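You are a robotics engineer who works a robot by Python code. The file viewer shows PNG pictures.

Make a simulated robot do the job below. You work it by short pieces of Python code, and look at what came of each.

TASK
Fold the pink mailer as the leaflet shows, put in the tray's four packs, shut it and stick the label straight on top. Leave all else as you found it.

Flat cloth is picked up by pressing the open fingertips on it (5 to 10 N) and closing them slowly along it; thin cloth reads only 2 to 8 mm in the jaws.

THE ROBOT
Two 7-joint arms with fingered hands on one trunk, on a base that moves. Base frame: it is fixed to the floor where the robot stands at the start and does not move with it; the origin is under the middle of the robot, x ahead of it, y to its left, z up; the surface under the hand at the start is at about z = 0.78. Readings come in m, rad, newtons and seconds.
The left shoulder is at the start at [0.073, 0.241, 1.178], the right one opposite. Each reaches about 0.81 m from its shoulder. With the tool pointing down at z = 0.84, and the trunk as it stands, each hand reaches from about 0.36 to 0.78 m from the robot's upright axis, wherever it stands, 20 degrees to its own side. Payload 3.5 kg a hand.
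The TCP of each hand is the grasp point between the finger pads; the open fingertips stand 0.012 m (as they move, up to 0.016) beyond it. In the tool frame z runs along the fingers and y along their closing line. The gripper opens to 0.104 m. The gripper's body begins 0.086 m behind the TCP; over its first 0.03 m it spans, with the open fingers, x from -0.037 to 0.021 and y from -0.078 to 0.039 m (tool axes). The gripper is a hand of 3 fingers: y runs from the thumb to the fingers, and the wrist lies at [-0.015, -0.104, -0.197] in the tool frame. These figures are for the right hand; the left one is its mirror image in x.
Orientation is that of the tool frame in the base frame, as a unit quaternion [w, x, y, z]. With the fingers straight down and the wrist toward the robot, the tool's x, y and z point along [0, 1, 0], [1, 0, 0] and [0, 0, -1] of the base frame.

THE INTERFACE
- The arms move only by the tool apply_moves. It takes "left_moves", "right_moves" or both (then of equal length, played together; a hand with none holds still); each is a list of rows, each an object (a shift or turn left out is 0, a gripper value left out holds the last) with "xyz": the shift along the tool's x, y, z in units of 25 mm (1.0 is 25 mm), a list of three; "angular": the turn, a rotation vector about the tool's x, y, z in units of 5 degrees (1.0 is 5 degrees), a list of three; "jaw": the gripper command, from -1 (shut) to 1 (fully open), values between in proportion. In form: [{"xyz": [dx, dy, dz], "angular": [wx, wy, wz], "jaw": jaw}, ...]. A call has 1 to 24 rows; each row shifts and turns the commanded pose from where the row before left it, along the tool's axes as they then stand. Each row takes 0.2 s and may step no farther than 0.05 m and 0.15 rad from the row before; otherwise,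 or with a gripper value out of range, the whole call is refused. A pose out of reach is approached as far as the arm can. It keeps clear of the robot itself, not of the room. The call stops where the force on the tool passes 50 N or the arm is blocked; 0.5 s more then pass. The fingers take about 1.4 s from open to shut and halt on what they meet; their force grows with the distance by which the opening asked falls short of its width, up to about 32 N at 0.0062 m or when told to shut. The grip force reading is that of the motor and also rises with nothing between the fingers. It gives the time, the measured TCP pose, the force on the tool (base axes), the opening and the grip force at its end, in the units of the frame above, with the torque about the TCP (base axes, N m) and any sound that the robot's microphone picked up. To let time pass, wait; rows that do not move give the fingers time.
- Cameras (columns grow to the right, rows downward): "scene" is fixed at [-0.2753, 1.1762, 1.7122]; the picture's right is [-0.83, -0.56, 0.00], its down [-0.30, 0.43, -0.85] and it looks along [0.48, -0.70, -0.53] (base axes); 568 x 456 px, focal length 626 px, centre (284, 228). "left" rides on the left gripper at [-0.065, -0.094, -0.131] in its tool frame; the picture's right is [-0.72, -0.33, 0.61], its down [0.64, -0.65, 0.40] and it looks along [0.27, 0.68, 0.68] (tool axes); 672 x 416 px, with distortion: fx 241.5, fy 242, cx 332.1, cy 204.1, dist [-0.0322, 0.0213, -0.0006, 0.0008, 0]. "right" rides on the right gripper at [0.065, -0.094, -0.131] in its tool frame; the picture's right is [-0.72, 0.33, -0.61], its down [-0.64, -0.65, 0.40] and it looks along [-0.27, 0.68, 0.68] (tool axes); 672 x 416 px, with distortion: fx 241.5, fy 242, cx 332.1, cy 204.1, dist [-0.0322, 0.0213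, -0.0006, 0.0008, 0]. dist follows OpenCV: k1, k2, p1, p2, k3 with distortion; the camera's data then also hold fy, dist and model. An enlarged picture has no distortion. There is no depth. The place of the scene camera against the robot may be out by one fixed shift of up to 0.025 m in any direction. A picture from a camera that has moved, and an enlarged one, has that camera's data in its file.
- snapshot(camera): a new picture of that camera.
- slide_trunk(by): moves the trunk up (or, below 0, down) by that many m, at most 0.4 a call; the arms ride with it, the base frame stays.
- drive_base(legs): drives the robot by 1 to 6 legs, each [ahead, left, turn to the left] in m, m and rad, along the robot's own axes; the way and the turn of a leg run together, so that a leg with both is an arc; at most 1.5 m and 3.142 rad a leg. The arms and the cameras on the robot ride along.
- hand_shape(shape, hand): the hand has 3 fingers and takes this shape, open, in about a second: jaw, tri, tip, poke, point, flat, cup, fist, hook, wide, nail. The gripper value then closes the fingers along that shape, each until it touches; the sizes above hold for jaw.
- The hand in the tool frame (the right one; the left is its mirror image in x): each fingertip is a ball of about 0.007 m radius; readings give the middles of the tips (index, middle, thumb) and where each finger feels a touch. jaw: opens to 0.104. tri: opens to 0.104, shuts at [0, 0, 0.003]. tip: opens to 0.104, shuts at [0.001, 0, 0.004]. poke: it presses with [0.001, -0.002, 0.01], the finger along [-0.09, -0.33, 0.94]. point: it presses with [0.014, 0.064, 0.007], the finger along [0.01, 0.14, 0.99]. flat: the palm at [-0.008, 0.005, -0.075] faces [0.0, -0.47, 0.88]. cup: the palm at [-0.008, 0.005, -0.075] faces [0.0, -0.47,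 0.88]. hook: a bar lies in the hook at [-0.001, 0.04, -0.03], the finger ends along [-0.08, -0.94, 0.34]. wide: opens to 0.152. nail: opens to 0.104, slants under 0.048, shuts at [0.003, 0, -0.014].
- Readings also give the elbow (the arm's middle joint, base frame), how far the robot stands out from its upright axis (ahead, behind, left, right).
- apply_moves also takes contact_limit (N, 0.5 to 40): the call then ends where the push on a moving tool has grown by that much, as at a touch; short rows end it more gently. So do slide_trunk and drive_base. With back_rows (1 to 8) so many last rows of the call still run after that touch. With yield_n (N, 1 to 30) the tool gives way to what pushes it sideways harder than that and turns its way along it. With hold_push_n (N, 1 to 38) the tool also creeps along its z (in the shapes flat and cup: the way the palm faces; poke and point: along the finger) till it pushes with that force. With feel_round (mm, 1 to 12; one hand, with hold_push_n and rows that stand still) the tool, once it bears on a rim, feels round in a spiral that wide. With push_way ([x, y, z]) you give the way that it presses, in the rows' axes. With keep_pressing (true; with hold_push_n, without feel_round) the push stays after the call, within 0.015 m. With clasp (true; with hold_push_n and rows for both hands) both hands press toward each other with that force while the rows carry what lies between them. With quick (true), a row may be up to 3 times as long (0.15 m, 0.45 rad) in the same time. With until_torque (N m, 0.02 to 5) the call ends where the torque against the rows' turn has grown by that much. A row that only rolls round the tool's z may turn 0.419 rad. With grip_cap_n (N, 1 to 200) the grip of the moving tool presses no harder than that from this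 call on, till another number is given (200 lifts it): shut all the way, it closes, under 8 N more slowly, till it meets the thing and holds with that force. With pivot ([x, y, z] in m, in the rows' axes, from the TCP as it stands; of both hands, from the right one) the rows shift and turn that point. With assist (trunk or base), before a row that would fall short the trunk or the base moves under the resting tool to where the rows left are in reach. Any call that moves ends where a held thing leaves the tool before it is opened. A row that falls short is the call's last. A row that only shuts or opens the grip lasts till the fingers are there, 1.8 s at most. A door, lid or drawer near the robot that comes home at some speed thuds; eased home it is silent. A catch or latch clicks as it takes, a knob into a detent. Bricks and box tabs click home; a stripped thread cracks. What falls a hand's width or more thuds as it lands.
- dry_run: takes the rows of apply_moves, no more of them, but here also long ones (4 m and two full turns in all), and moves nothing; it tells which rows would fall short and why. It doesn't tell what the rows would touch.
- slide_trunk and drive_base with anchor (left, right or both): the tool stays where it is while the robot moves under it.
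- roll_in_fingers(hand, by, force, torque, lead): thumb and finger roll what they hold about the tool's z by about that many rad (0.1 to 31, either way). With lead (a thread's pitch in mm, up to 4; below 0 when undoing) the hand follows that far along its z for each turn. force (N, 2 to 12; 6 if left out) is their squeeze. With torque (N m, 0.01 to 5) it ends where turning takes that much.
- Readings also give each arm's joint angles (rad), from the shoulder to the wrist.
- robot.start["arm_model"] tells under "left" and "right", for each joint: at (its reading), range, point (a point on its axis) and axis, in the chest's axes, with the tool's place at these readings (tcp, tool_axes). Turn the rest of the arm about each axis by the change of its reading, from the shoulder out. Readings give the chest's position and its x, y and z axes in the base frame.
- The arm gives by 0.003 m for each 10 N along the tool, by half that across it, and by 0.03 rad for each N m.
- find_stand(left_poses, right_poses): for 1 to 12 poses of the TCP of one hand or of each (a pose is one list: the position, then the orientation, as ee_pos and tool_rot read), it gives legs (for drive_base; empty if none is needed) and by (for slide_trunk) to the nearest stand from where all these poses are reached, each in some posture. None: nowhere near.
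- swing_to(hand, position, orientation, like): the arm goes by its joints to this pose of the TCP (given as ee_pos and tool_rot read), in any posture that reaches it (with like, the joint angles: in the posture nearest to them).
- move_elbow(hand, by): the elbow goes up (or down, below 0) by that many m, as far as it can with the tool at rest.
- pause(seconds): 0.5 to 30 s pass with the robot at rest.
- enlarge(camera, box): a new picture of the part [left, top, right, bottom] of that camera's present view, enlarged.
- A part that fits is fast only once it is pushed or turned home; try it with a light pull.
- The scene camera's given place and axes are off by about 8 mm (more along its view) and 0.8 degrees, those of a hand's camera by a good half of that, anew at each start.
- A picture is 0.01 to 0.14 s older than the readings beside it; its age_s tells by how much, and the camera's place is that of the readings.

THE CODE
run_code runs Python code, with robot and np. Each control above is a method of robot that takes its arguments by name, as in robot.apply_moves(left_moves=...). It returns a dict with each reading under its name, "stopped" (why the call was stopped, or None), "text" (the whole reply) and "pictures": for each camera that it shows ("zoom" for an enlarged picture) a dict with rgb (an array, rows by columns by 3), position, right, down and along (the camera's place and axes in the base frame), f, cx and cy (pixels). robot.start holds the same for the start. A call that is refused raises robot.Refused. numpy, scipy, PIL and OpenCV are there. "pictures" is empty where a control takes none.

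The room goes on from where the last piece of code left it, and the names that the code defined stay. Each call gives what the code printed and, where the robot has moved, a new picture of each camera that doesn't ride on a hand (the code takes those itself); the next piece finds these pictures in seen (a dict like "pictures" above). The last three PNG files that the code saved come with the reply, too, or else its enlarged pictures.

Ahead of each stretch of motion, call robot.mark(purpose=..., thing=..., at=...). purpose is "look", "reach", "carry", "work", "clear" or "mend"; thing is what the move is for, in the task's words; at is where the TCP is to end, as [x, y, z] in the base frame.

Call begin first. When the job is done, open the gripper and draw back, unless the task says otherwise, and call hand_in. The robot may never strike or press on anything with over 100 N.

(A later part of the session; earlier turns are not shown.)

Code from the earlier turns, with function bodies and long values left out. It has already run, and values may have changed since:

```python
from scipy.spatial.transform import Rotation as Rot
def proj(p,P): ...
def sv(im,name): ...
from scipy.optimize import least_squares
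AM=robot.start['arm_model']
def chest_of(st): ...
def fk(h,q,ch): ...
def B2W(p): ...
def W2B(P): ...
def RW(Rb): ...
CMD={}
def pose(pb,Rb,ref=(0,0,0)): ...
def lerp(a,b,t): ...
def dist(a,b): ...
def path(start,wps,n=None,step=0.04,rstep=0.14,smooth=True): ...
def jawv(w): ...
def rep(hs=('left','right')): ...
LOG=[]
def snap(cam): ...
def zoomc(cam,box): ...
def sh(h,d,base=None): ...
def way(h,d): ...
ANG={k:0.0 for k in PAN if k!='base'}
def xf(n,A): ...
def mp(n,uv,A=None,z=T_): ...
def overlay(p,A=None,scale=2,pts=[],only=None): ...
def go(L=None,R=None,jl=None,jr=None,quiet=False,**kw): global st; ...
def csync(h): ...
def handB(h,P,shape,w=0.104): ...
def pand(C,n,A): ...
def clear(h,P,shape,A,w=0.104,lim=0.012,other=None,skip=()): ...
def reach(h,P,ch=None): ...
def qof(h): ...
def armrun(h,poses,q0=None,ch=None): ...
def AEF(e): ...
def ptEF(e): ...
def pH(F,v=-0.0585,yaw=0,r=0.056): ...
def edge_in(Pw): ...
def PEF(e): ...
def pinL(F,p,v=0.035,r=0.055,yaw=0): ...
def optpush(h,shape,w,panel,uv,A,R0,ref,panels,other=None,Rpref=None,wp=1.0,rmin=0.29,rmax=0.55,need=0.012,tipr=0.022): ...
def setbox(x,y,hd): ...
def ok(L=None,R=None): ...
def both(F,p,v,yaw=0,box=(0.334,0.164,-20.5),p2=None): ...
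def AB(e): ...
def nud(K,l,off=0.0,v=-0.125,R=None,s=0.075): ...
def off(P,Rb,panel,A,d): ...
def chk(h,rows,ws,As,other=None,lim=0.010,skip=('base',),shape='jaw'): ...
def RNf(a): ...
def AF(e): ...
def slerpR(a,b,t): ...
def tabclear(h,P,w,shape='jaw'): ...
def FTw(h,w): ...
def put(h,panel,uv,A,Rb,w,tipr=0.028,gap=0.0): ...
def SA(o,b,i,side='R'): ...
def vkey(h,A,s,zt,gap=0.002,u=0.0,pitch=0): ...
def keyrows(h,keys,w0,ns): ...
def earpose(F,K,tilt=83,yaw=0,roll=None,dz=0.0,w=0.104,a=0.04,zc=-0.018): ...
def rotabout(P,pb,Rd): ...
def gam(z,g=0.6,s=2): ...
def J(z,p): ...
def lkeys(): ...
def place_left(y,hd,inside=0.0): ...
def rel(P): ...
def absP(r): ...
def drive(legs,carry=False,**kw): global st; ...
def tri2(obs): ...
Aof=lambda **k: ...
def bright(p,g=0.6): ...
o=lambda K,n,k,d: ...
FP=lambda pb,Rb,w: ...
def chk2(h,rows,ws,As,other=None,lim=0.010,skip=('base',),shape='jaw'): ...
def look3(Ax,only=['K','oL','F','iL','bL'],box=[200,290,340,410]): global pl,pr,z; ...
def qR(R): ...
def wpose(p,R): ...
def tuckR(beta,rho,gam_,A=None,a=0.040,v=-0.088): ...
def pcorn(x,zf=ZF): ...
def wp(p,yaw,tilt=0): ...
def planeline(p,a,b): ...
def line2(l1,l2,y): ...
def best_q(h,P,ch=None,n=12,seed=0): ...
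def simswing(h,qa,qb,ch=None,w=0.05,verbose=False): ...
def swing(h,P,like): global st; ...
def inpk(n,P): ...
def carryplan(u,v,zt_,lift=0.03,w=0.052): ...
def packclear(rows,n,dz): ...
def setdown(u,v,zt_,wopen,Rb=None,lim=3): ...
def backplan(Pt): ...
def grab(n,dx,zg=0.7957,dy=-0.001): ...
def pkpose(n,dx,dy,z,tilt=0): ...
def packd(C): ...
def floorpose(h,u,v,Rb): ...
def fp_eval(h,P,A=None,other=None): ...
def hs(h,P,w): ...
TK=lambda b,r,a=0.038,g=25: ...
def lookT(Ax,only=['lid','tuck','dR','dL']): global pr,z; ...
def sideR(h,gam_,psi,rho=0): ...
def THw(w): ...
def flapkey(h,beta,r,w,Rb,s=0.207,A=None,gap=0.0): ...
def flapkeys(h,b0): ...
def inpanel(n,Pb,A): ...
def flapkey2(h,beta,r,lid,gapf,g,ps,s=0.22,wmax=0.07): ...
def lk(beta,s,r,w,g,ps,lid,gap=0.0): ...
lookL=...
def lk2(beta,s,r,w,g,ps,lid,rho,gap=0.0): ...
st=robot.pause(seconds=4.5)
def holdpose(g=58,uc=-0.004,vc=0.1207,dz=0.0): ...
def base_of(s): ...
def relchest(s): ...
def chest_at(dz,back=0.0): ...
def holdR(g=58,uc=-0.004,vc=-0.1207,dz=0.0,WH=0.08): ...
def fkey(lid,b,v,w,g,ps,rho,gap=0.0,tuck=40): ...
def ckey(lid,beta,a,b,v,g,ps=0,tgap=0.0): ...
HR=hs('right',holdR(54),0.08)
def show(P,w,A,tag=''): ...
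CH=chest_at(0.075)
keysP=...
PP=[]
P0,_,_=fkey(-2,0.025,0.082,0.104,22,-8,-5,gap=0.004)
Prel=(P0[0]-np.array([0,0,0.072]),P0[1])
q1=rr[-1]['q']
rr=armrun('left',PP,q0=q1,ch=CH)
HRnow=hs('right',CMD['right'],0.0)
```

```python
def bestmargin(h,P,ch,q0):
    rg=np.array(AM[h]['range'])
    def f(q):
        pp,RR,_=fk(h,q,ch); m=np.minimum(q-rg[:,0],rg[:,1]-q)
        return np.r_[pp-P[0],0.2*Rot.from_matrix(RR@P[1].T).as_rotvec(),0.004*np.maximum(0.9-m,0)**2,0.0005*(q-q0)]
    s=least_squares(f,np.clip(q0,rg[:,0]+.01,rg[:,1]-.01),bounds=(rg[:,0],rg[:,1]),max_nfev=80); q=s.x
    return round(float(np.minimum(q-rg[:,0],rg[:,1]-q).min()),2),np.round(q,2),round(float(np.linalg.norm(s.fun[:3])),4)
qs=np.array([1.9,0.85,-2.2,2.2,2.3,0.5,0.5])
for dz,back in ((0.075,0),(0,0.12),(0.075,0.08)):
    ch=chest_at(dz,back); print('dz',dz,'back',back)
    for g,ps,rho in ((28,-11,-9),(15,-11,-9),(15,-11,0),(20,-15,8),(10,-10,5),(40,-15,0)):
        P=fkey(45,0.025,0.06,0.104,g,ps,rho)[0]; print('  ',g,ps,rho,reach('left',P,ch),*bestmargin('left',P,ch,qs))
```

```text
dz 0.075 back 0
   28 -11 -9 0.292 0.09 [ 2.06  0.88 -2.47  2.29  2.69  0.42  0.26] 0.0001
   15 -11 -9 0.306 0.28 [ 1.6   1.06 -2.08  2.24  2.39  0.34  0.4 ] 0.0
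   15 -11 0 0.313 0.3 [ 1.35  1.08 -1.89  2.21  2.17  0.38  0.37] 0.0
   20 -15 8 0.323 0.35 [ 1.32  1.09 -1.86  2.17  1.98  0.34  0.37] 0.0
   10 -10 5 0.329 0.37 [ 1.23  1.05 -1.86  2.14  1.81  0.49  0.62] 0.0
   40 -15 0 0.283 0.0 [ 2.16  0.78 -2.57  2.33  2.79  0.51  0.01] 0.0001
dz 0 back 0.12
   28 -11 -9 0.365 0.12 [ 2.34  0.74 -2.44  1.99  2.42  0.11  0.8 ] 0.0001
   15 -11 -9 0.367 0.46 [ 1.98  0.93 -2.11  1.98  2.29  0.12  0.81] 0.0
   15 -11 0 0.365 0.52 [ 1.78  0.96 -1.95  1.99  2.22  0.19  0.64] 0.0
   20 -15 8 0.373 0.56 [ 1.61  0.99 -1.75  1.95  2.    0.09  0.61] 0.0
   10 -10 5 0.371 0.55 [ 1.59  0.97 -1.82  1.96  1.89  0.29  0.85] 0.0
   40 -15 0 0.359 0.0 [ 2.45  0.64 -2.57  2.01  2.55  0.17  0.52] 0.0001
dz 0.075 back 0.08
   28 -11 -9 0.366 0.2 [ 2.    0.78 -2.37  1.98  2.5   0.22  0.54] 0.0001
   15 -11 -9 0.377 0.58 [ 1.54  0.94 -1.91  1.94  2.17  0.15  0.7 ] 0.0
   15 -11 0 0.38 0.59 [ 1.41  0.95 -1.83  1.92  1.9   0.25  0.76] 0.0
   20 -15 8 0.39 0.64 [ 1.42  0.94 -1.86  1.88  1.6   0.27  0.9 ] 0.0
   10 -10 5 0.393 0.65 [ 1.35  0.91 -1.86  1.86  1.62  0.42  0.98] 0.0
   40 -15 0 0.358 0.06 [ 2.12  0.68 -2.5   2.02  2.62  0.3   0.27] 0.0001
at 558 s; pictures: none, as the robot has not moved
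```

```python
keysP=[(-2,0.083,0.104,14,-8,-2),(10,0.080,0.104,14,-9,-2),(20,0.076,0.104,15,-10,-2),(30,0.072,0.104,15,-11,-2),(40,0.068,0.104,16,-12,-2),(48,0.064,0.104,16,-12,-2),(55,0.060,0.098,17,-12,-2),(60,0.057,0.082,17,-11,-2),(64,0.055,0.062,18,-9,-2)]
PP=[]
for lid,v,w,g,ps,rho in keysP:
    P,w,A=fkey(lid,0.025,v,w,g,ps,rho); show(P,w,A,tag=f'lid{lid}'); PP.append(P)
for lid,beta,ps,g in ((65,40,-8,18),(66,60,-6,19),(66,80,-4,20),(67,103,-3,21),(72,103,-3,21),(76,103,-3,21)):
    P,w,A,rho=ckey(lid,beta,0.036,0.025,0.055,g,ps); show(P,w,A,tag=f'lid{lid} b{beta} rho{rho:.0f}'); PP.append(P)
P0,_,_=fkey(-2,0.025,0.083,0.104,14,-8,-2,gap=0.004)
Prel=(P0[0]-np.array([0,0,0.072]),P0[1])
rr=armrun('left',path(CMD['left'],[Prel])); q1=rr[-1]['q']; print(np.round(q1,2))
rr=armrun('left',PP,q0=q1,ch=CH)
for r in rr: print(np.round(r['q'],2),round(r['m'],2),r['j'],round(r['ep'],4),np.round(W2B(r['pts'][3]),2))
print(np.round(W2B(Prel[0]),3),clear('left',Prel,'jaw',Aof(lid=-2),w=0.104,lim=0.02,other=HRnow))
```

```text
lid-2 [0.048 0.094 0.21 ] 0.104 reach 0.375 [[292.0, 82.0, -7.0], [276.0, 85.0, -9.0], [356.0, 100.0, 101.0]] [(0, 'index', 'lid'), (2, 'middle', 'lid'), (5, 'index', 'dL'), (6, 'index', 'tuck')]
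lid10 [0.02  0.092 0.212] 0.104 reach 0.353 [[292.0, 79.0, -8.0], [276.0, 82.0, -7.0], [374.0, 99.0, 84.0]] [(0, 'middle', 'lid'), (1, 'index', 'lid')]
lid20 [-0.001  0.089  0.209] 0.104 reach 0.337 [[292.0, 74.0, -11.0], [276.0, 78.0, -7.0], [384.0, 97.0, 67.0]] [(0, 'middle', 'lid'), (4, 'index', 'lid')]
lid30 [-0.022  0.086  0.203] 0.104 reach 0.326 [[292.0, 70.0, -13.0], [277.0, 74.0, -7.0], [391.0, 95.0, 47.0]] [(0, 'middle', 'lid'), (6, 'index', 'lid')]
lid40 [-0.041  0.083  0.193] 0.104 reach 0.316 [[291.0, 66.0, -16.0], [277.0, 70.0, -7.0], [395.0, 93.0, 27.0]] [(0, 'middle', 'lid')]
lid48 [-0.055  0.079  0.183] 0.104 reach 0.31 [[290.0, 62.0, -18.0], [278.0, 66.0, -7.0], [396.0, 89.0, 10.0]] [(0, 'middle', 'lid')]
lid55 [-0.063  0.074  0.173] 0.098 reach 0.308 [[290.0, 58.0, -19.0], [279.0, 62.0, -7.0], [389.0, 84.0, -4.0]] [(0, 'middle', 'lid'), (7, 'thumb', 'tuck')]
lid60 [-0.063  0.069  0.165] 0.082 reach 0.311 [[289.0, 55.0, -20.0], [279.0, 59.0, -7.0], [373.0, 76.0, -11.0]] [(0, 'middle', 'lid'), (4, 'thumb', 'tuck')]
lid64 [-0.059  0.063  0.158] 0.062 reach 0.312 [[288.0, 53.0, -21.0], [280.0, 57.0, -7.0], [353.0, 67.0, -14.0]] [(0, 'middle', 'lid'), (6, 'thumb', 'tuck')]
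lid65 b40 rho2 [-0.056  0.062  0.153] 0.052 reach 0.317 [[289.0, 53.0, -20.0], [280.0, 57.0, -7.0], [345.0, 64.0, -8.0]] [(0, 'middle', 'lid'), (0, 'thumb', 'tuck')]
lid66 b60 rho14 [-0.058  0.061  0.144] 0.051 reach 0.327 [[290.0, 53.0, -18.0], [279.0, 57.0, -7.0], [345.0, 62.0, -8.0]] [(0, 'middle', 'lid'), (0, 'thumb', 'tuck')]
lid66 b80 rho25 [-0.055  0.059  0.137] 0.047 reach 0.341 [[291.0, 52.0, -16.0], [278.0, 57.0, -7.0], [345.0, 59.0, -8.0]] [(0, 'middle', 'lid'), (0, 'thumb', 'tuck')]
lid67 b103 rho39 [-0.051  0.059  0.13 ] 0.04 reach 0.369 [[292.0, 52.0, -13.0], [277.0, 57.0, -7.0], [345.0, 57.0, -8.0]] [(0, 'middle', 'lid'), (0, 'thumb', 'tuck'), (6, 'index', 'lid')]
lid72 b103 rho44 [-0.056  0.059  0.118] 0.04 reach 0.386 [[292.0, 52.0, -13.0], [277.0, 57.0, -7.0], [345.0, 57.0, -8.0]] [(0, 'middle', 'lid'), (0, 'thumb', 'tuck'), (6, 'index', 'lid')]
lid76 b103 rho48 [-0.058  0.058  0.108] 0.041 reach 0.401 [[292.0, 52.0, -13.0], [277.0, 57.0, -7.0], [345.0, 57.0, -8.0]] [(0, 'middle', 'lid'), (0, 'thumb', 'tuck'), (3, 'thumb', 'F'), (6, 'index', 'lid')]
[ 1.73  1.06 -2.07  2.03  1.89  0.3   0.9 ]
[ 1.66  1.01 -2.06  1.94  1.79  0.3   1.03] 0.51 2 0.0 [-0.14  0.52  0.38]
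[ 1.69  1.04 -2.11  2.04  1.9   0.33  0.9 ] 0.45 2 0.0 [-0.15  0.52  0.39]
[ 1.72  1.04 -2.17  2.11  1.99  0.36  0.78] 0.39 2 0.0 [-0.15  0.52  0.39]
[ 1.71  1.05 -2.2   2.16  2.01  0.4   0.72] 0.36 3 0.0 [-0.15  0.53  0.39]
[ 1.71  1.04 -2.24  2.2   2.05  0.43  0.64] 0.32 3 0.0 [-0.15  0.52  0.39]
[ 1.68  1.02 -2.27  2.22  2.07  0.49  0.59] 0.29 3 0.0 [-0.15  0.52  0.38]
[ 1.67  0.99 -2.29  2.23  2.11  0.53  0.53] 0.27 2 0.0 [-0.14  0.51  0.38]
[ 1.64  0.95 -2.3   2.22  2.14  0.58  0.5 ] 0.27 2 0.0 [-0.13  0.51  0.37]
[ 1.64  0.91 -2.31  2.21  2.21  0.64  0.44] 0.26 2 0.0 [-0.13  0.5   0.37]
[ 1.59  0.89 -2.3   2.19  2.15  0.72  0.42] 0.26 2 0.0 [-0.13  0.49  0.36]
[ 1.49  0.85 -2.3   2.15  2.03  0.9   0.3 ] 0.27 2 0.0 [-0.12  0.48  0.34]
[ 1.4   0.8  -2.29  2.09  1.93  1.05  0.19] 0.28 2 0.0 [-0.12  0.47  0.32]
[ 1.32  0.74 -2.29  1.97  1.77  1.2   0.09] 0.28 2 0.0 [-0.12  0.46  0.3 ]
[ 1.27  0.7  -2.29  1.89  1.69  1.27  0.07] 0.27 2 0.0 [-0.12  0.45  0.29]
[ 1.23  0.67 -2.29  1.82  1.64  1.32  0.06] 0.27 2 0.0 [-0.12  0.44  0.27]
[0.052 0.094 0.138] [(11, 'index', 'lid'), (13, 'middle', 'lid'), (16, 'index', 'dL'), (18, 'thumb', 'dL')]
at 558 s; pictures: none, as the robot has not moved
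```

```python
robot.mark(purpose='clear',thing='left dust flap of the pink mailer',at=Prel[0].tolist())
ref0=FTw('left',0.011); F0=CMD['left'][0]+CMD['left'][1]@ref0; F1=Prel[0]+Prel[1]@FTw('left',0.104)
rows=[CMD['left']]; ws=[0.02]
n=10
for i in range(1,n+1):
    t=i/n; w=0.02+(0.104-0.02)*t; R=lerp(CMD['left'],Prel,t)[1]
    rows.append((F0+(F1-F0)*t-R@FTw('left',w),R)); ws.append(w)
go(L=rows,jl=[jawv(w) for w in ws])
print(qof('left'), st['right_still pressing with'])
lookL(Aof(lid=0))
```

```text
t 561.5 stopped: None
left tcp [0.0526 0.094  0.1382] err [1.  0.1 0.3] 0.22 F [-0.1 -0.4  0. ] w 0.1037 gf 0.1 elb [-0.13  0.52  0.3 ]
   tips [[110.1, 81.4, 142.0], [110.8, 84.3, 125.0], [-7.7, 100.5, 139.8]]
   >> right_still pressing with: 22
   >> right_touch: [[0.0058, -0.001, 0.0066], -, -]
   >> left joints allow a turn about the tool's z of: [6.283, -0.698]
[ 1.714  1.072 -2.044  2.028  1.887  0.286  0.904] 22
at 562 s; pictures: scene, a.png, b.png, c.png
```

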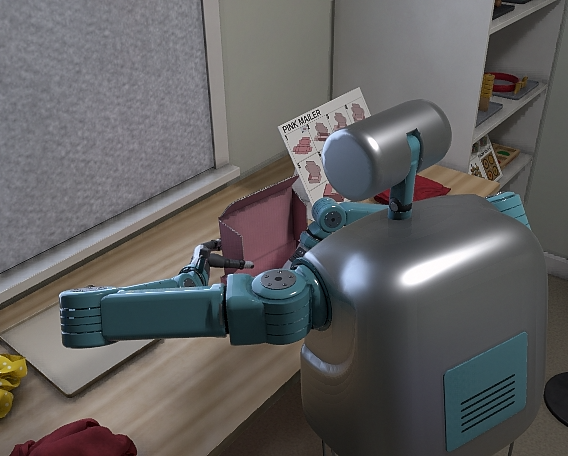

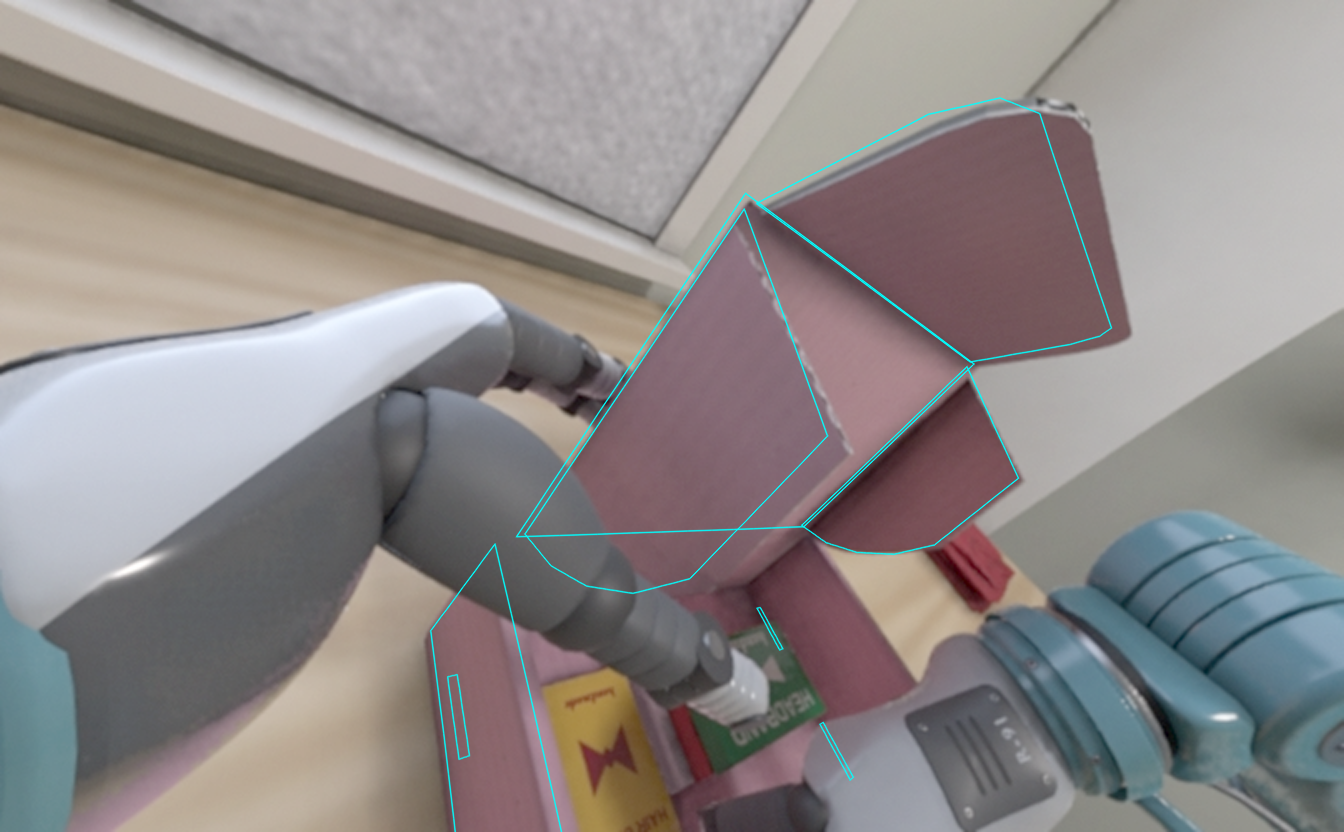

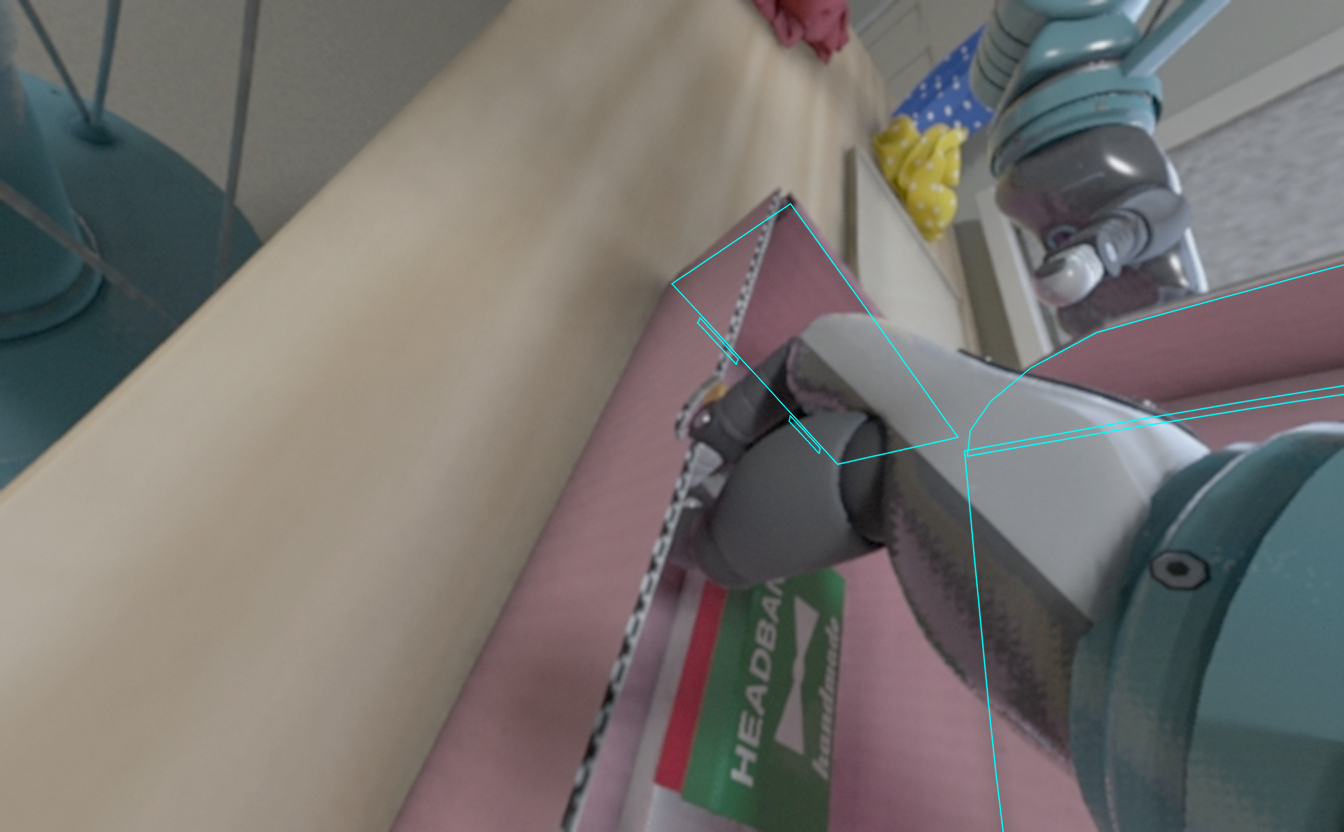

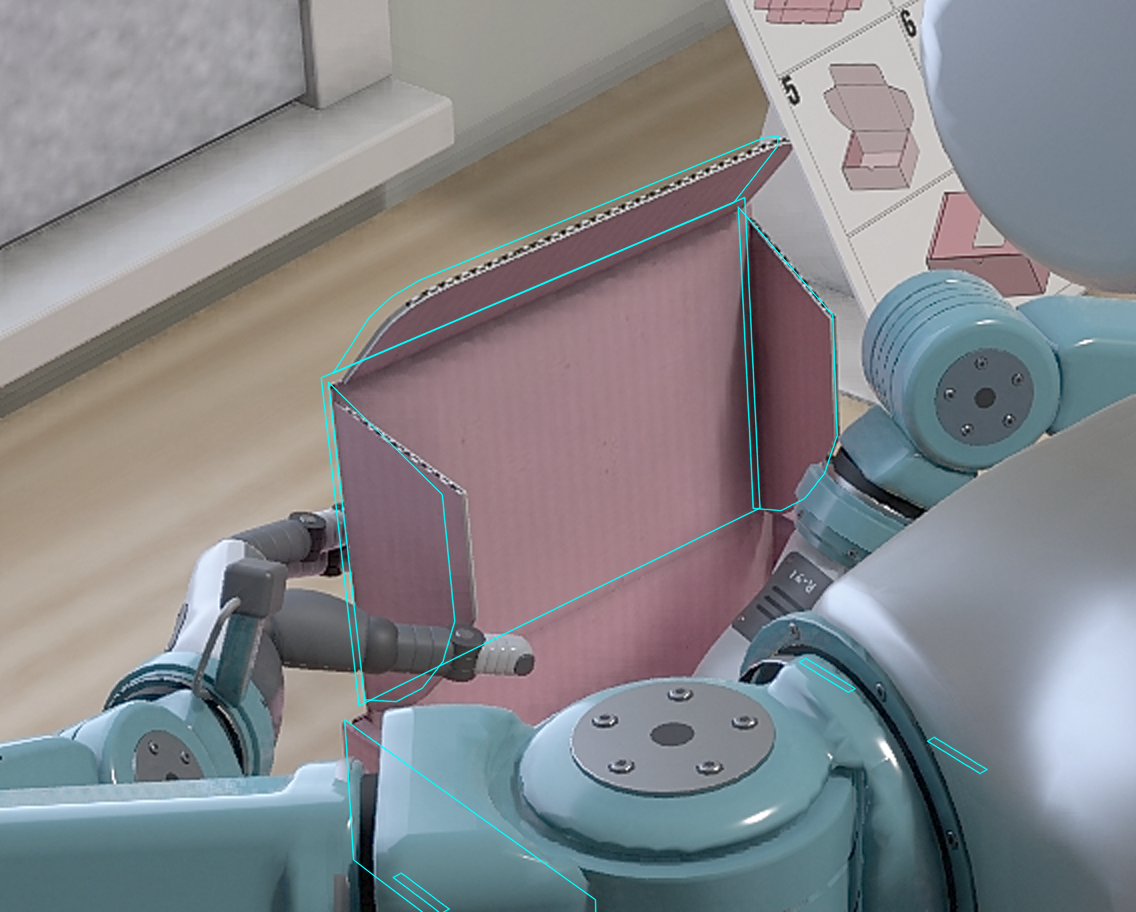

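```python
ANG.update(lid=1,dL=102,dR=95,tuck=43)
csync('right')
okk=True
for dz in (0.025,0.05,0.075,0.1):
    P=(CMD['right'][0]+np.array([0,0,dz]),CMD['right'][1]); PL=(CMD['left'][0]+np.array([0,0,max(0,dz-0.025)]),CMD['left'][1])
    c=clear('right',P,'jaw',ANG,w=0.0,lim=0.015,other=hs('left',PL,0.104)); c2=clear('left',PL,'jaw',ANG,w=0.104,lim=0.008); print(dz,c,c2)
    okk&=all(x[0]>2 for x in c+c2)
if okk:
    robot.mark(purpose='clear',thing='pink mailer',at=(CMD['right'][0]+np.array([0,0,0.1])).tolist())
    go(R=path(CMD['right'],[(CMD['right'][0]+np.array([0,0,0.028]),CMD['right'][1])],n=2))
    st=robot.slide_trunk(by=0.075); LOG.append(st); csync('left'); csync('right'); rep()
    print(qof('left'),qof('right'),st['chest position'])
    lookL(ANG,only=['lid','tuck','dR','dL','oL','oR','bR','F'])
```

```text
0.025 [(13, 'index', 'base'), (15, 'middle', 'base'), (15, 'thumb', 'base')] []
0.05 [] []
0.075 [] []
0.1 [] []
t 562.4 stopped: None
right tcp [-0.0465 -0.0004  0.0318] err [ 0.7 -0.3  0.8] 0.14 F [-0.7 -0.4 -0.8] w 0.0 gf 11.7 elb [-0.22 -0.32  0.18]
   tips [[-52.6, 1.1, 28.3], [-35.4, 0.5, 29.9], [-45.0, -4.9, 29.9]]
   >> right joints allow a turn about the tool's z of: [1.745, -2.793]
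t 564.4 stopped: None
left tcp [0.0538 0.0948 0.2123] err [ 1.5  0.6 -0.7] 0.27 F [ 0.6 -0.3  0. ] w 0.0987 gf 0.0 elb [-0.17  0.52  0.33]
   tips [[110.3, 82.3, 214.8], [112.1, 85.1, 199.1], [-6.4, 102.4, 213.9]]
right tcp [-0.0471 -0.0001  0.1056] err [-0.1  0.1  0.2] 0.16 F [-0.2  0.  -0.1] w 0.0 gf 12.6 elb [-0.24 -0.3   0.24]
   tips [[-53.2, 1.3, 102.1], [-36.0, 0.8, 103.7], [-45.6, -4.7, 103.7]]
[ 1.267  1.059 -1.553  1.925  1.962  0.063  0.726] [ 1.061  0.386 -1.056  1.759  1.229 -1.326 -0.565] [0.0141, 0.3572, 1.1885]
at 571 s; pictures: scene, a.png, b.png, c.png
```

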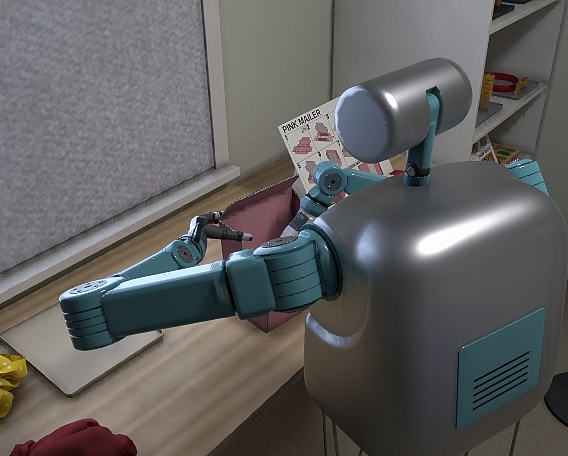

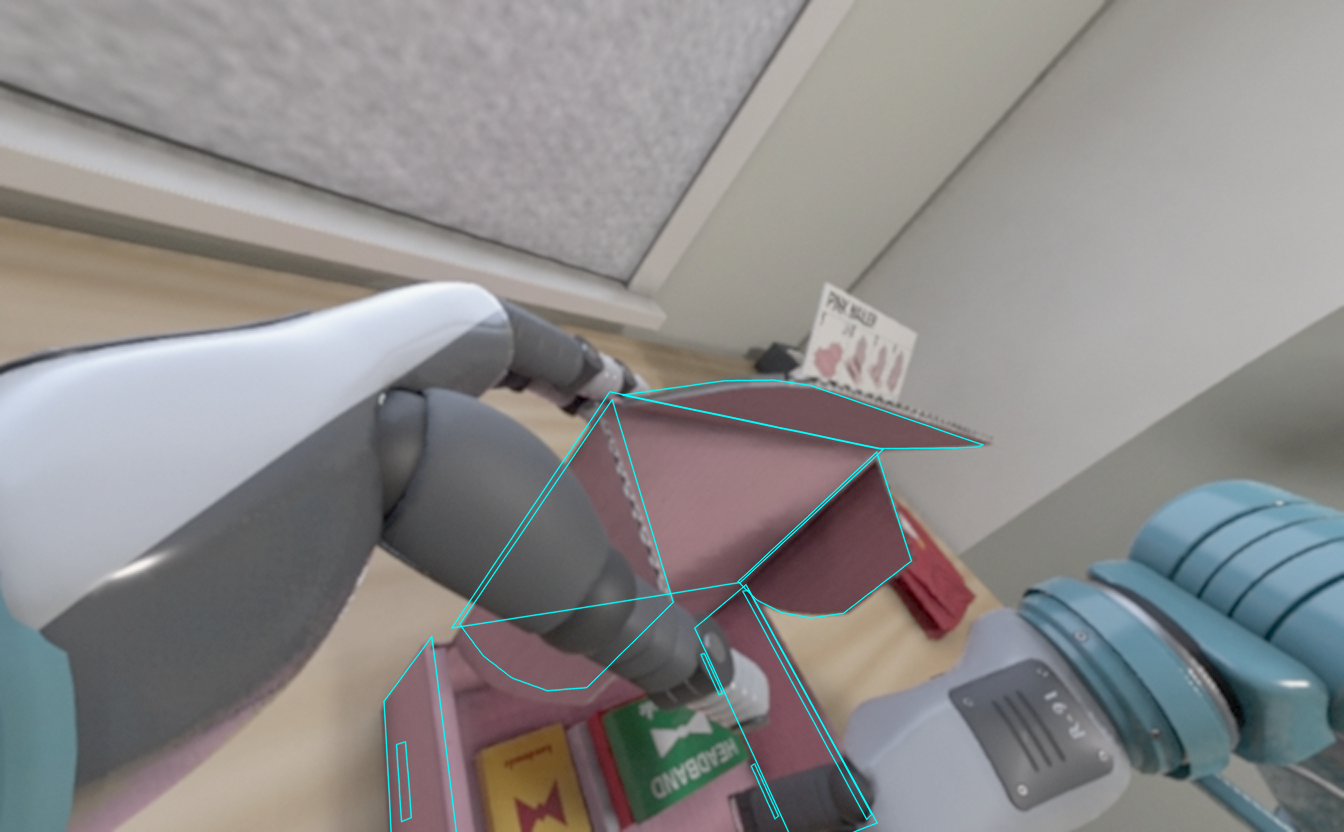

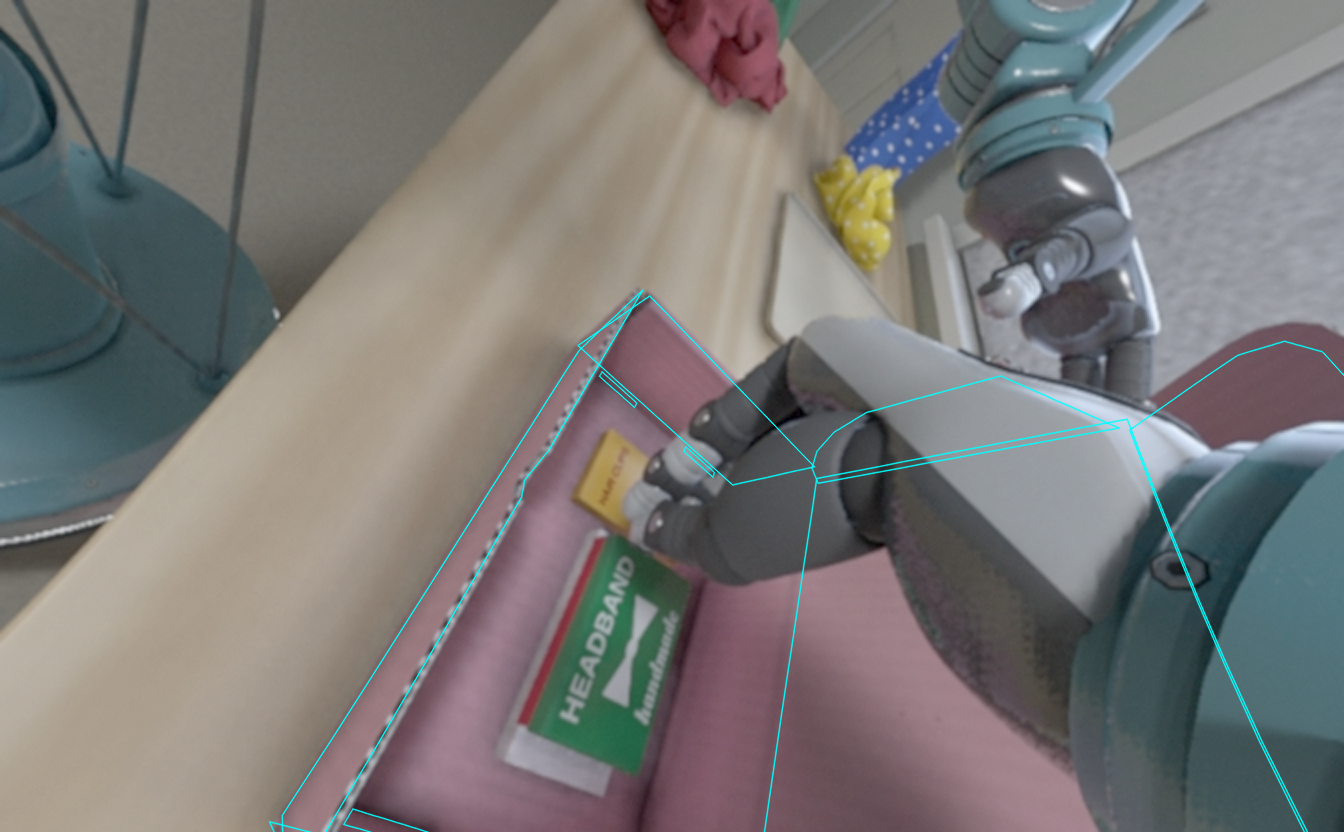

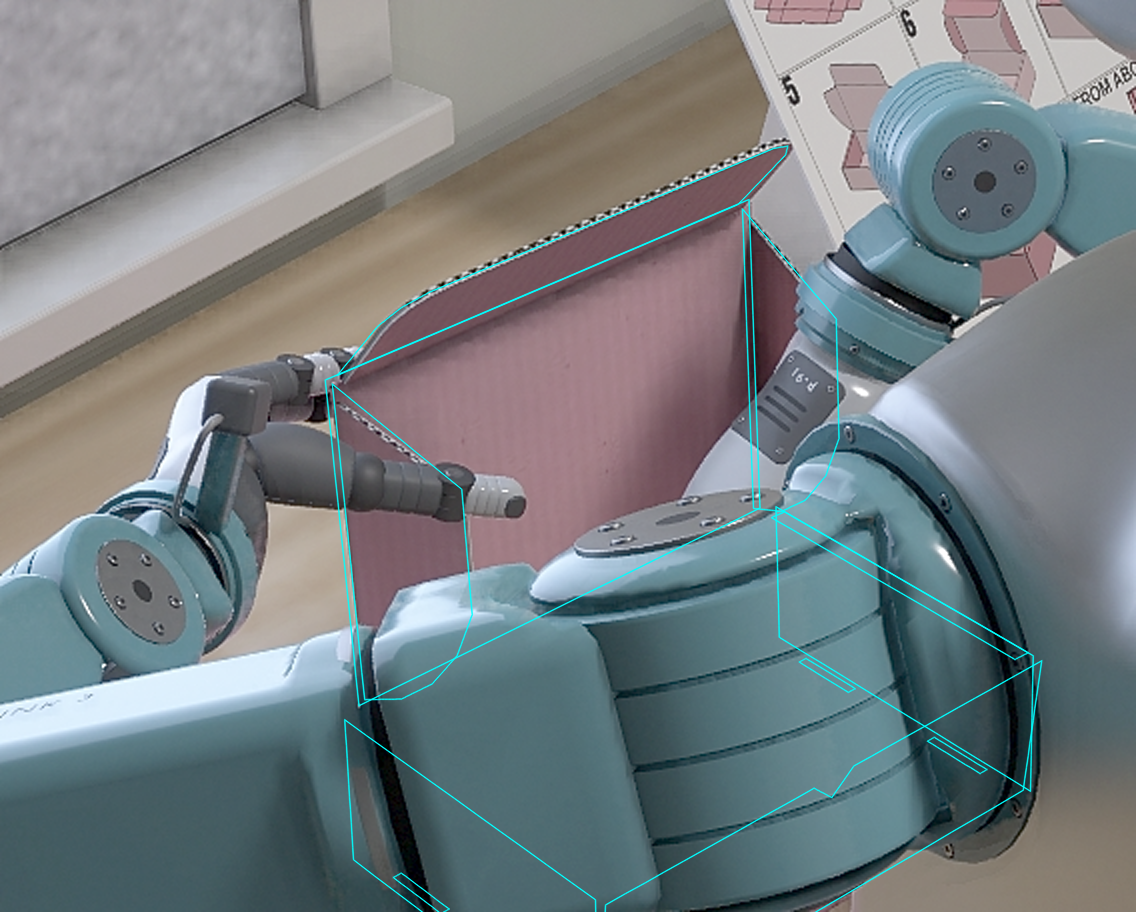

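```python
CH=chest_of(st)
Ph=holdR(54,dz=0.008,vc=-0.1215)
mid=lerp(CMD['right'],Ph,0.62); mid=(B2W(np.array([-0.04,-0.132,0.112])),mid[1])
rowsR=path(CMD['right'],[mid,Ph],n=13)
wsR=list(np.interp(np.arange(13),[0,3,12],[0.0,0.0,0.08]))
chk2('right',rowsR,wsR,[ANG],other=hs('left',CMD['left'],0.104),lim=0.015)
rr=armrun('right',rowsR); print([round(r['m'],2) for r in rr],np.round(rr[-1]['q'],2))
print(max(dist(a,b)[1] for a,b in zip([CMD['right']]+rowsR,rowsR)))
rr=armrun('left',path(CMD['left'],PP,step=0.012,rstep=0.08))
for r in rr[::2]: print(np.round(r['q'],2),round(r['m'],2),r['j'],round(r['ep'],4),np.round(W2B(r['pts'][3]),2))
```

```text
0 [-0.046 -0.017  0.106] [-2. -2. 78.] 0.0 0.41 tab (95, 'index') []
1 [-0.045 -0.033  0.107] [ 1. -0. 72.] 0.0 0.406 tab (96, 'thumb') []
2 [-0.044 -0.049  0.108] [ 4.  2. 65.] 0.0 0.402 tab (97, 'middle') []
3 [-0.043 -0.066  0.109] [ 7.  3. 58.] 0.0 0.398 tab (97, 'middle') []
4 [-0.043 -0.082  0.109] [10.  5. 51.] 0.009 0.395 tab (98, 'middle') []
5 [-0.042 -0.098  0.11 ] [13.  5. 44.] 0.018 0.393 tab (98, 'thumb') [(13, 'middle', 'dR')]
6 [-0.041 -0.115  0.111] [17.  6. 37.] 0.027 0.39 tab (99, 'thumb') [(7, 'middle', 'dR')]
7 [-0.04  -0.131  0.112] [20.  6. 30.] 0.036 0.388 tab (99, 'thumb') []
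8 [-0.033 -0.131  0.108] [24.  5. 23.] 0.044 0.389 tab (95, 'middle') [(12, 'index', 'dR')]
9 [-0.026 -0.129  0.104] [27.  4. 17.] 0.053 0.39 tab (91, 'middle') [(8, 'index', 'dR')]
10 [-0.019 -0.128  0.1  ] [30.  3. 10.] 0.062 0.39 tab (85, 'middle') [(6, 'index', 'dR'), (11, 'middle', 'bR'), (12, 'middle', 'oR')]
11 [-0.011 -0.127  0.096] [33.  2.  3.] 0.071 0.39 tab (80, 'middle') [(7, 'index', 'dR'), (7, 'middle', 'bR'), (8, 'middle', 'oR'), (11, 'middle', 'eKR')]
12 [-0.004 -0.125  0.092] [36. -0. -4.] 0.08 0.391 tab (73, 'middle') [(5, 'middle', 'oR'), (6, 'middle', 'bR'), (8, 'index', 'bR'), (8, 'index', 'dR')]
[np.float64(0.71), np.float64(0.71), np.float64(0.69), np.float64(0.68), np.float64(0.66), np.float64(0.65), np.float64(0.64), np.float64(0.63), np.float64(0.63), np.float64(0.64), np.float64(0.64), np.float64(0.64), np.float64(0.64)] [ 0.59  0.67 -0.6   1.87  0.94 -0.99  0.75]
0.1303588855174118
[ 1.29  1.08 -1.6   1.97  1.99  0.1   0.7 ] 0.55 3 0.0 [-0.17  0.53  0.34]
[ 1.37  1.1  -1.72  2.05  2.08  0.16  0.61] 0.46 3 0.0 [-0.17  0.53  0.35]
[ 1.43  1.12 -1.82  2.12  2.16  0.22  0.52] 0.39 3 0.0 [-0.17  0.54  0.36]
[ 1.43  1.12 -1.87  2.17  2.17  0.26  0.47] 0.34 3 0.0 [-0.17  0.54  0.35]
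[ 1.42  1.11 -1.92  2.21  2.19  0.31  0.4 ] 0.3 3 0.0 [-0.17  0.54  0.35]
[ 1.41  1.08 -1.98  2.23  2.22  0.38  0.33] 0.28 3 0.0 [-0.17  0.53  0.35]
[ 1.39  1.01 -2.01  2.21  2.28  0.51  0.24] 0.3 3 0.0 [-0.16  0.51  0.34]
[ 1.3   0.98 -2.    2.18  2.11  0.64  0.22] 0.33 3 0.0 [-0.16  0.51  0.32]
[ 1.23  0.94 -2.    2.14  1.97  0.76  0.17] 0.37 3 0.0 [-0.16  0.5   0.3 ]
[ 1.18  0.9  -2.    2.09  1.86  0.88  0.11] 0.42 3 0.0 [-0.16  0.49  0.29]
[ 1.14  0.86 -2.01  2.02  1.72  0.97  0.08] 0.5 3 0.0 [-0.16  0.49  0.28]
[ 1.08  0.81 -2.02  1.91  1.58  1.08  0.06] 0.54 2 0.0 [-0.16  0.47  0.26]
at 571 s; pictures: none, as the robot has not moved
```

```python
mid=lerp(CMD['right'],Ph,0.62); mid=(B2W(np.array([-0.048,-0.136,0.112])),mid[1])
rowsR=path(CMD['right'],[mid,Ph],n=13)
robot.mark(purpose='reach',thing='right wall of the pink mailer, to hold it',at=holdR(54)[0].tolist())
go(R=rowsR,jr=[-1 if w==0 else jawv(w) for w in wsR],grip_cap_n=32)
print(qof('right'))
pr=snap('right'); sv(overlay(bright(pr),ANG,only=['bR','oR','F','dR','lid','iR']),'a.png')
uv=proj(pr,B2W(np.array([[-0.08,-0.12,0.075],[0.08,-0.12,0.075],[0,-0.12,0.075]]))); print(uv)
z=zoomc('right',[230,130,470,400]); sv(overlay(bright(z),ANG,only=['bR','F','dR']),'b.png')
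```

```text
t 574.4 stopped: None
right tcp [-0.0045 -0.1263  0.0924] err [-0.6 -0.8  0.8] 0.31 F [-0.9  0.4  0.5] w 0.0721 gf 0.0 elb [-0.36 -0.36  0.19]
   tips [[39.2, -122.0, 91.3], [38.1, -136.7, 81.3], [-48.3, -122.2, 90.5]]
   >> right joints allow a turn about the tool's z of: [2.793, -2.443]
[ 0.597  0.682 -0.609  1.878  0.942 -0.983  0.766]
[[280.1897 376.4965]
 [345.8807 195.4078]
 [321.9119 261.4953]]
at 575 s; pictures: scene, a.png, b.png
```

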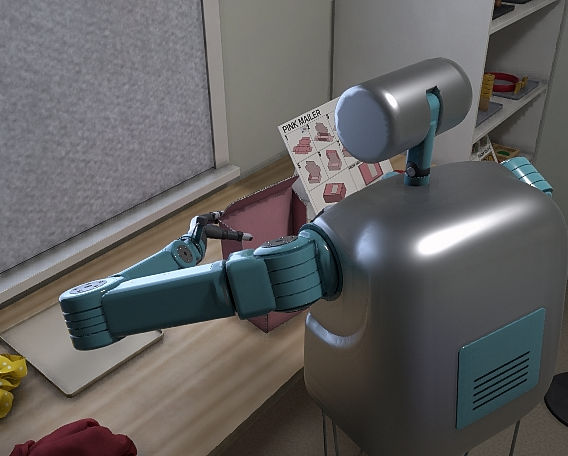

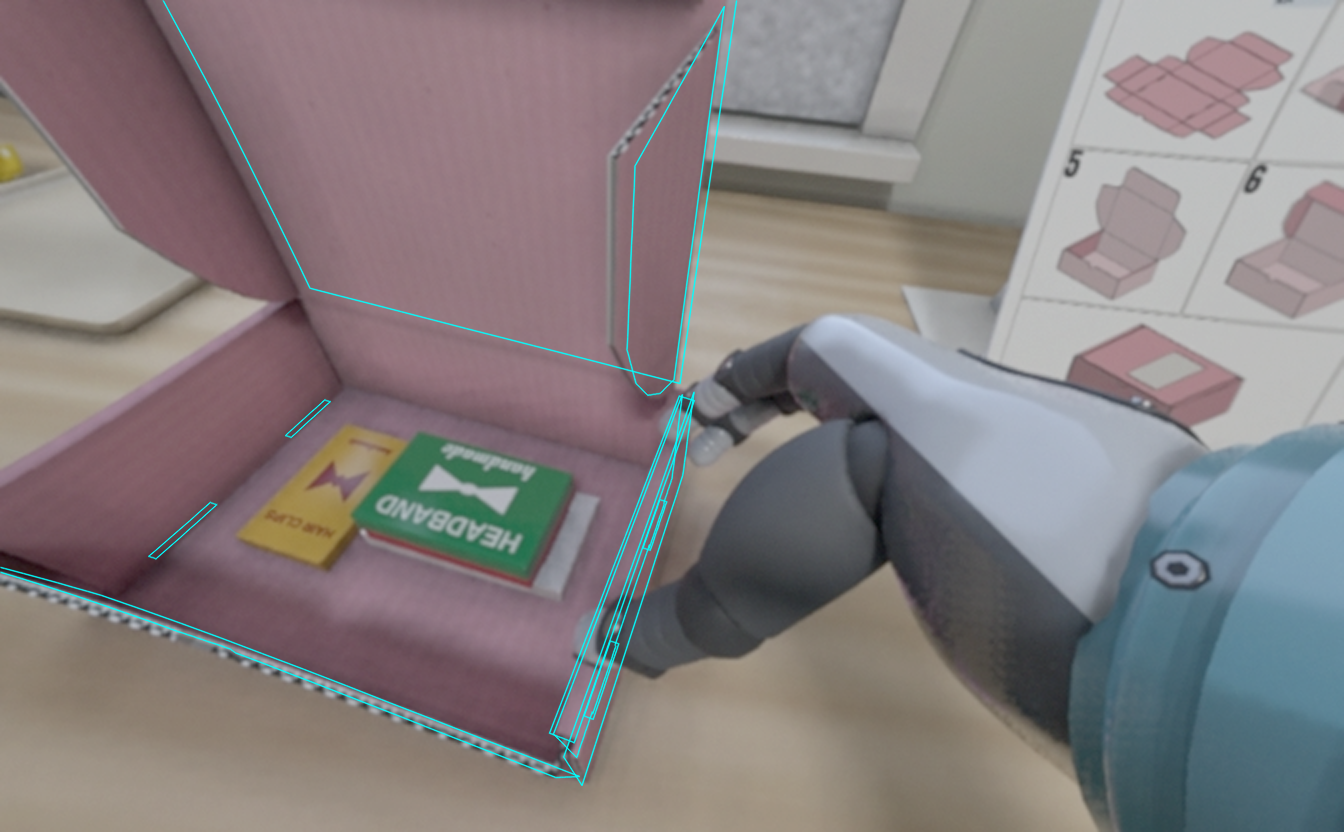

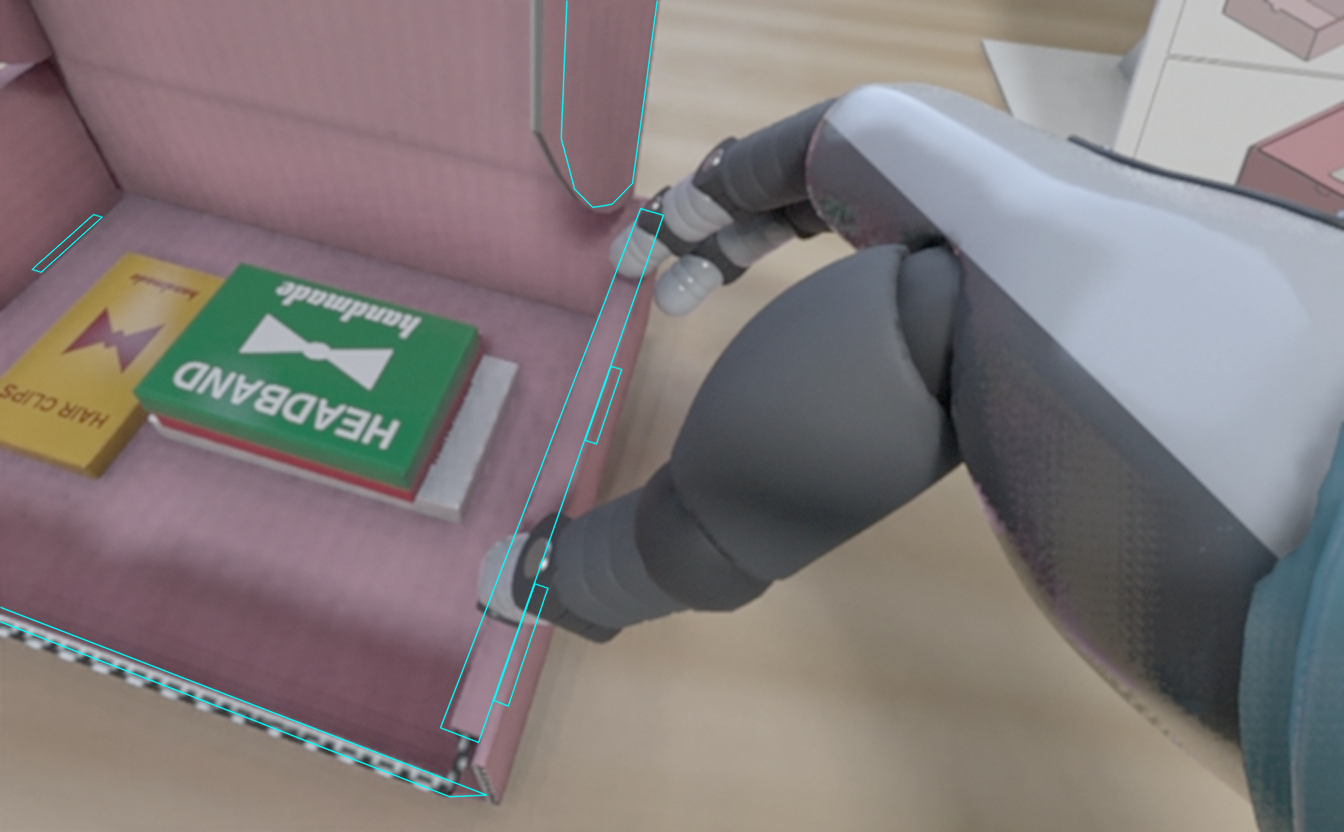

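```python
ANG.update(dR=101)
robot.mark(purpose='work',thing='right wall of the pink mailer, held down',at=holdR(54)[0].tolist())
P=sh('right',(0,0.0007,-0.007)) if False else (CMD['right'][0]+RW(np.array([0,0.0007,-0.007])),CMD['right'][1])
go(R=path(CMD['right'],[P],n=2)+[P]*5,hold_push_n=20,keep_pressing=True,push_way=way('right',(0,0,-1)))
print(st['right_touch'])
z=zoomc('right',[230,130,470,400]); sv(overlay(bright(z),ANG,only=['bR','F','dR']),'b.png')
```

```text
t 576.5 stopped: None
right tcp [-0.0026 -0.1277  0.0823] err [ 1.3 -2.9 -2.3] 0.58 F [-2.4 -6.9 19.7] w 0.0768 gf 2.8 elb [-0.36 -0.36  0.2 ]
   tips [[42.7, -122.2, 81.8], [40.1, -137.4, 71.4], [-50.8, -118.6, 84.4]]
   >> left_mean force: [0.02, -0.06, -0.33]
   >> right_mean force: [-2.38, -5.97, 20.06]
   >> right_still pressing with: 20
   >> right_touch: [[0.0038, 0.0488, 0.0104], -, [0.0001, -0.0534, 0.0113]]
   >> right joints allow a turn about the tool's z of: [3.142, -2.269]
[[0.0038, 0.0488, 0.0104], None, [0.0001, -0.0534, 0.0113]]
at 576 s; pictures: scene, b.png
```

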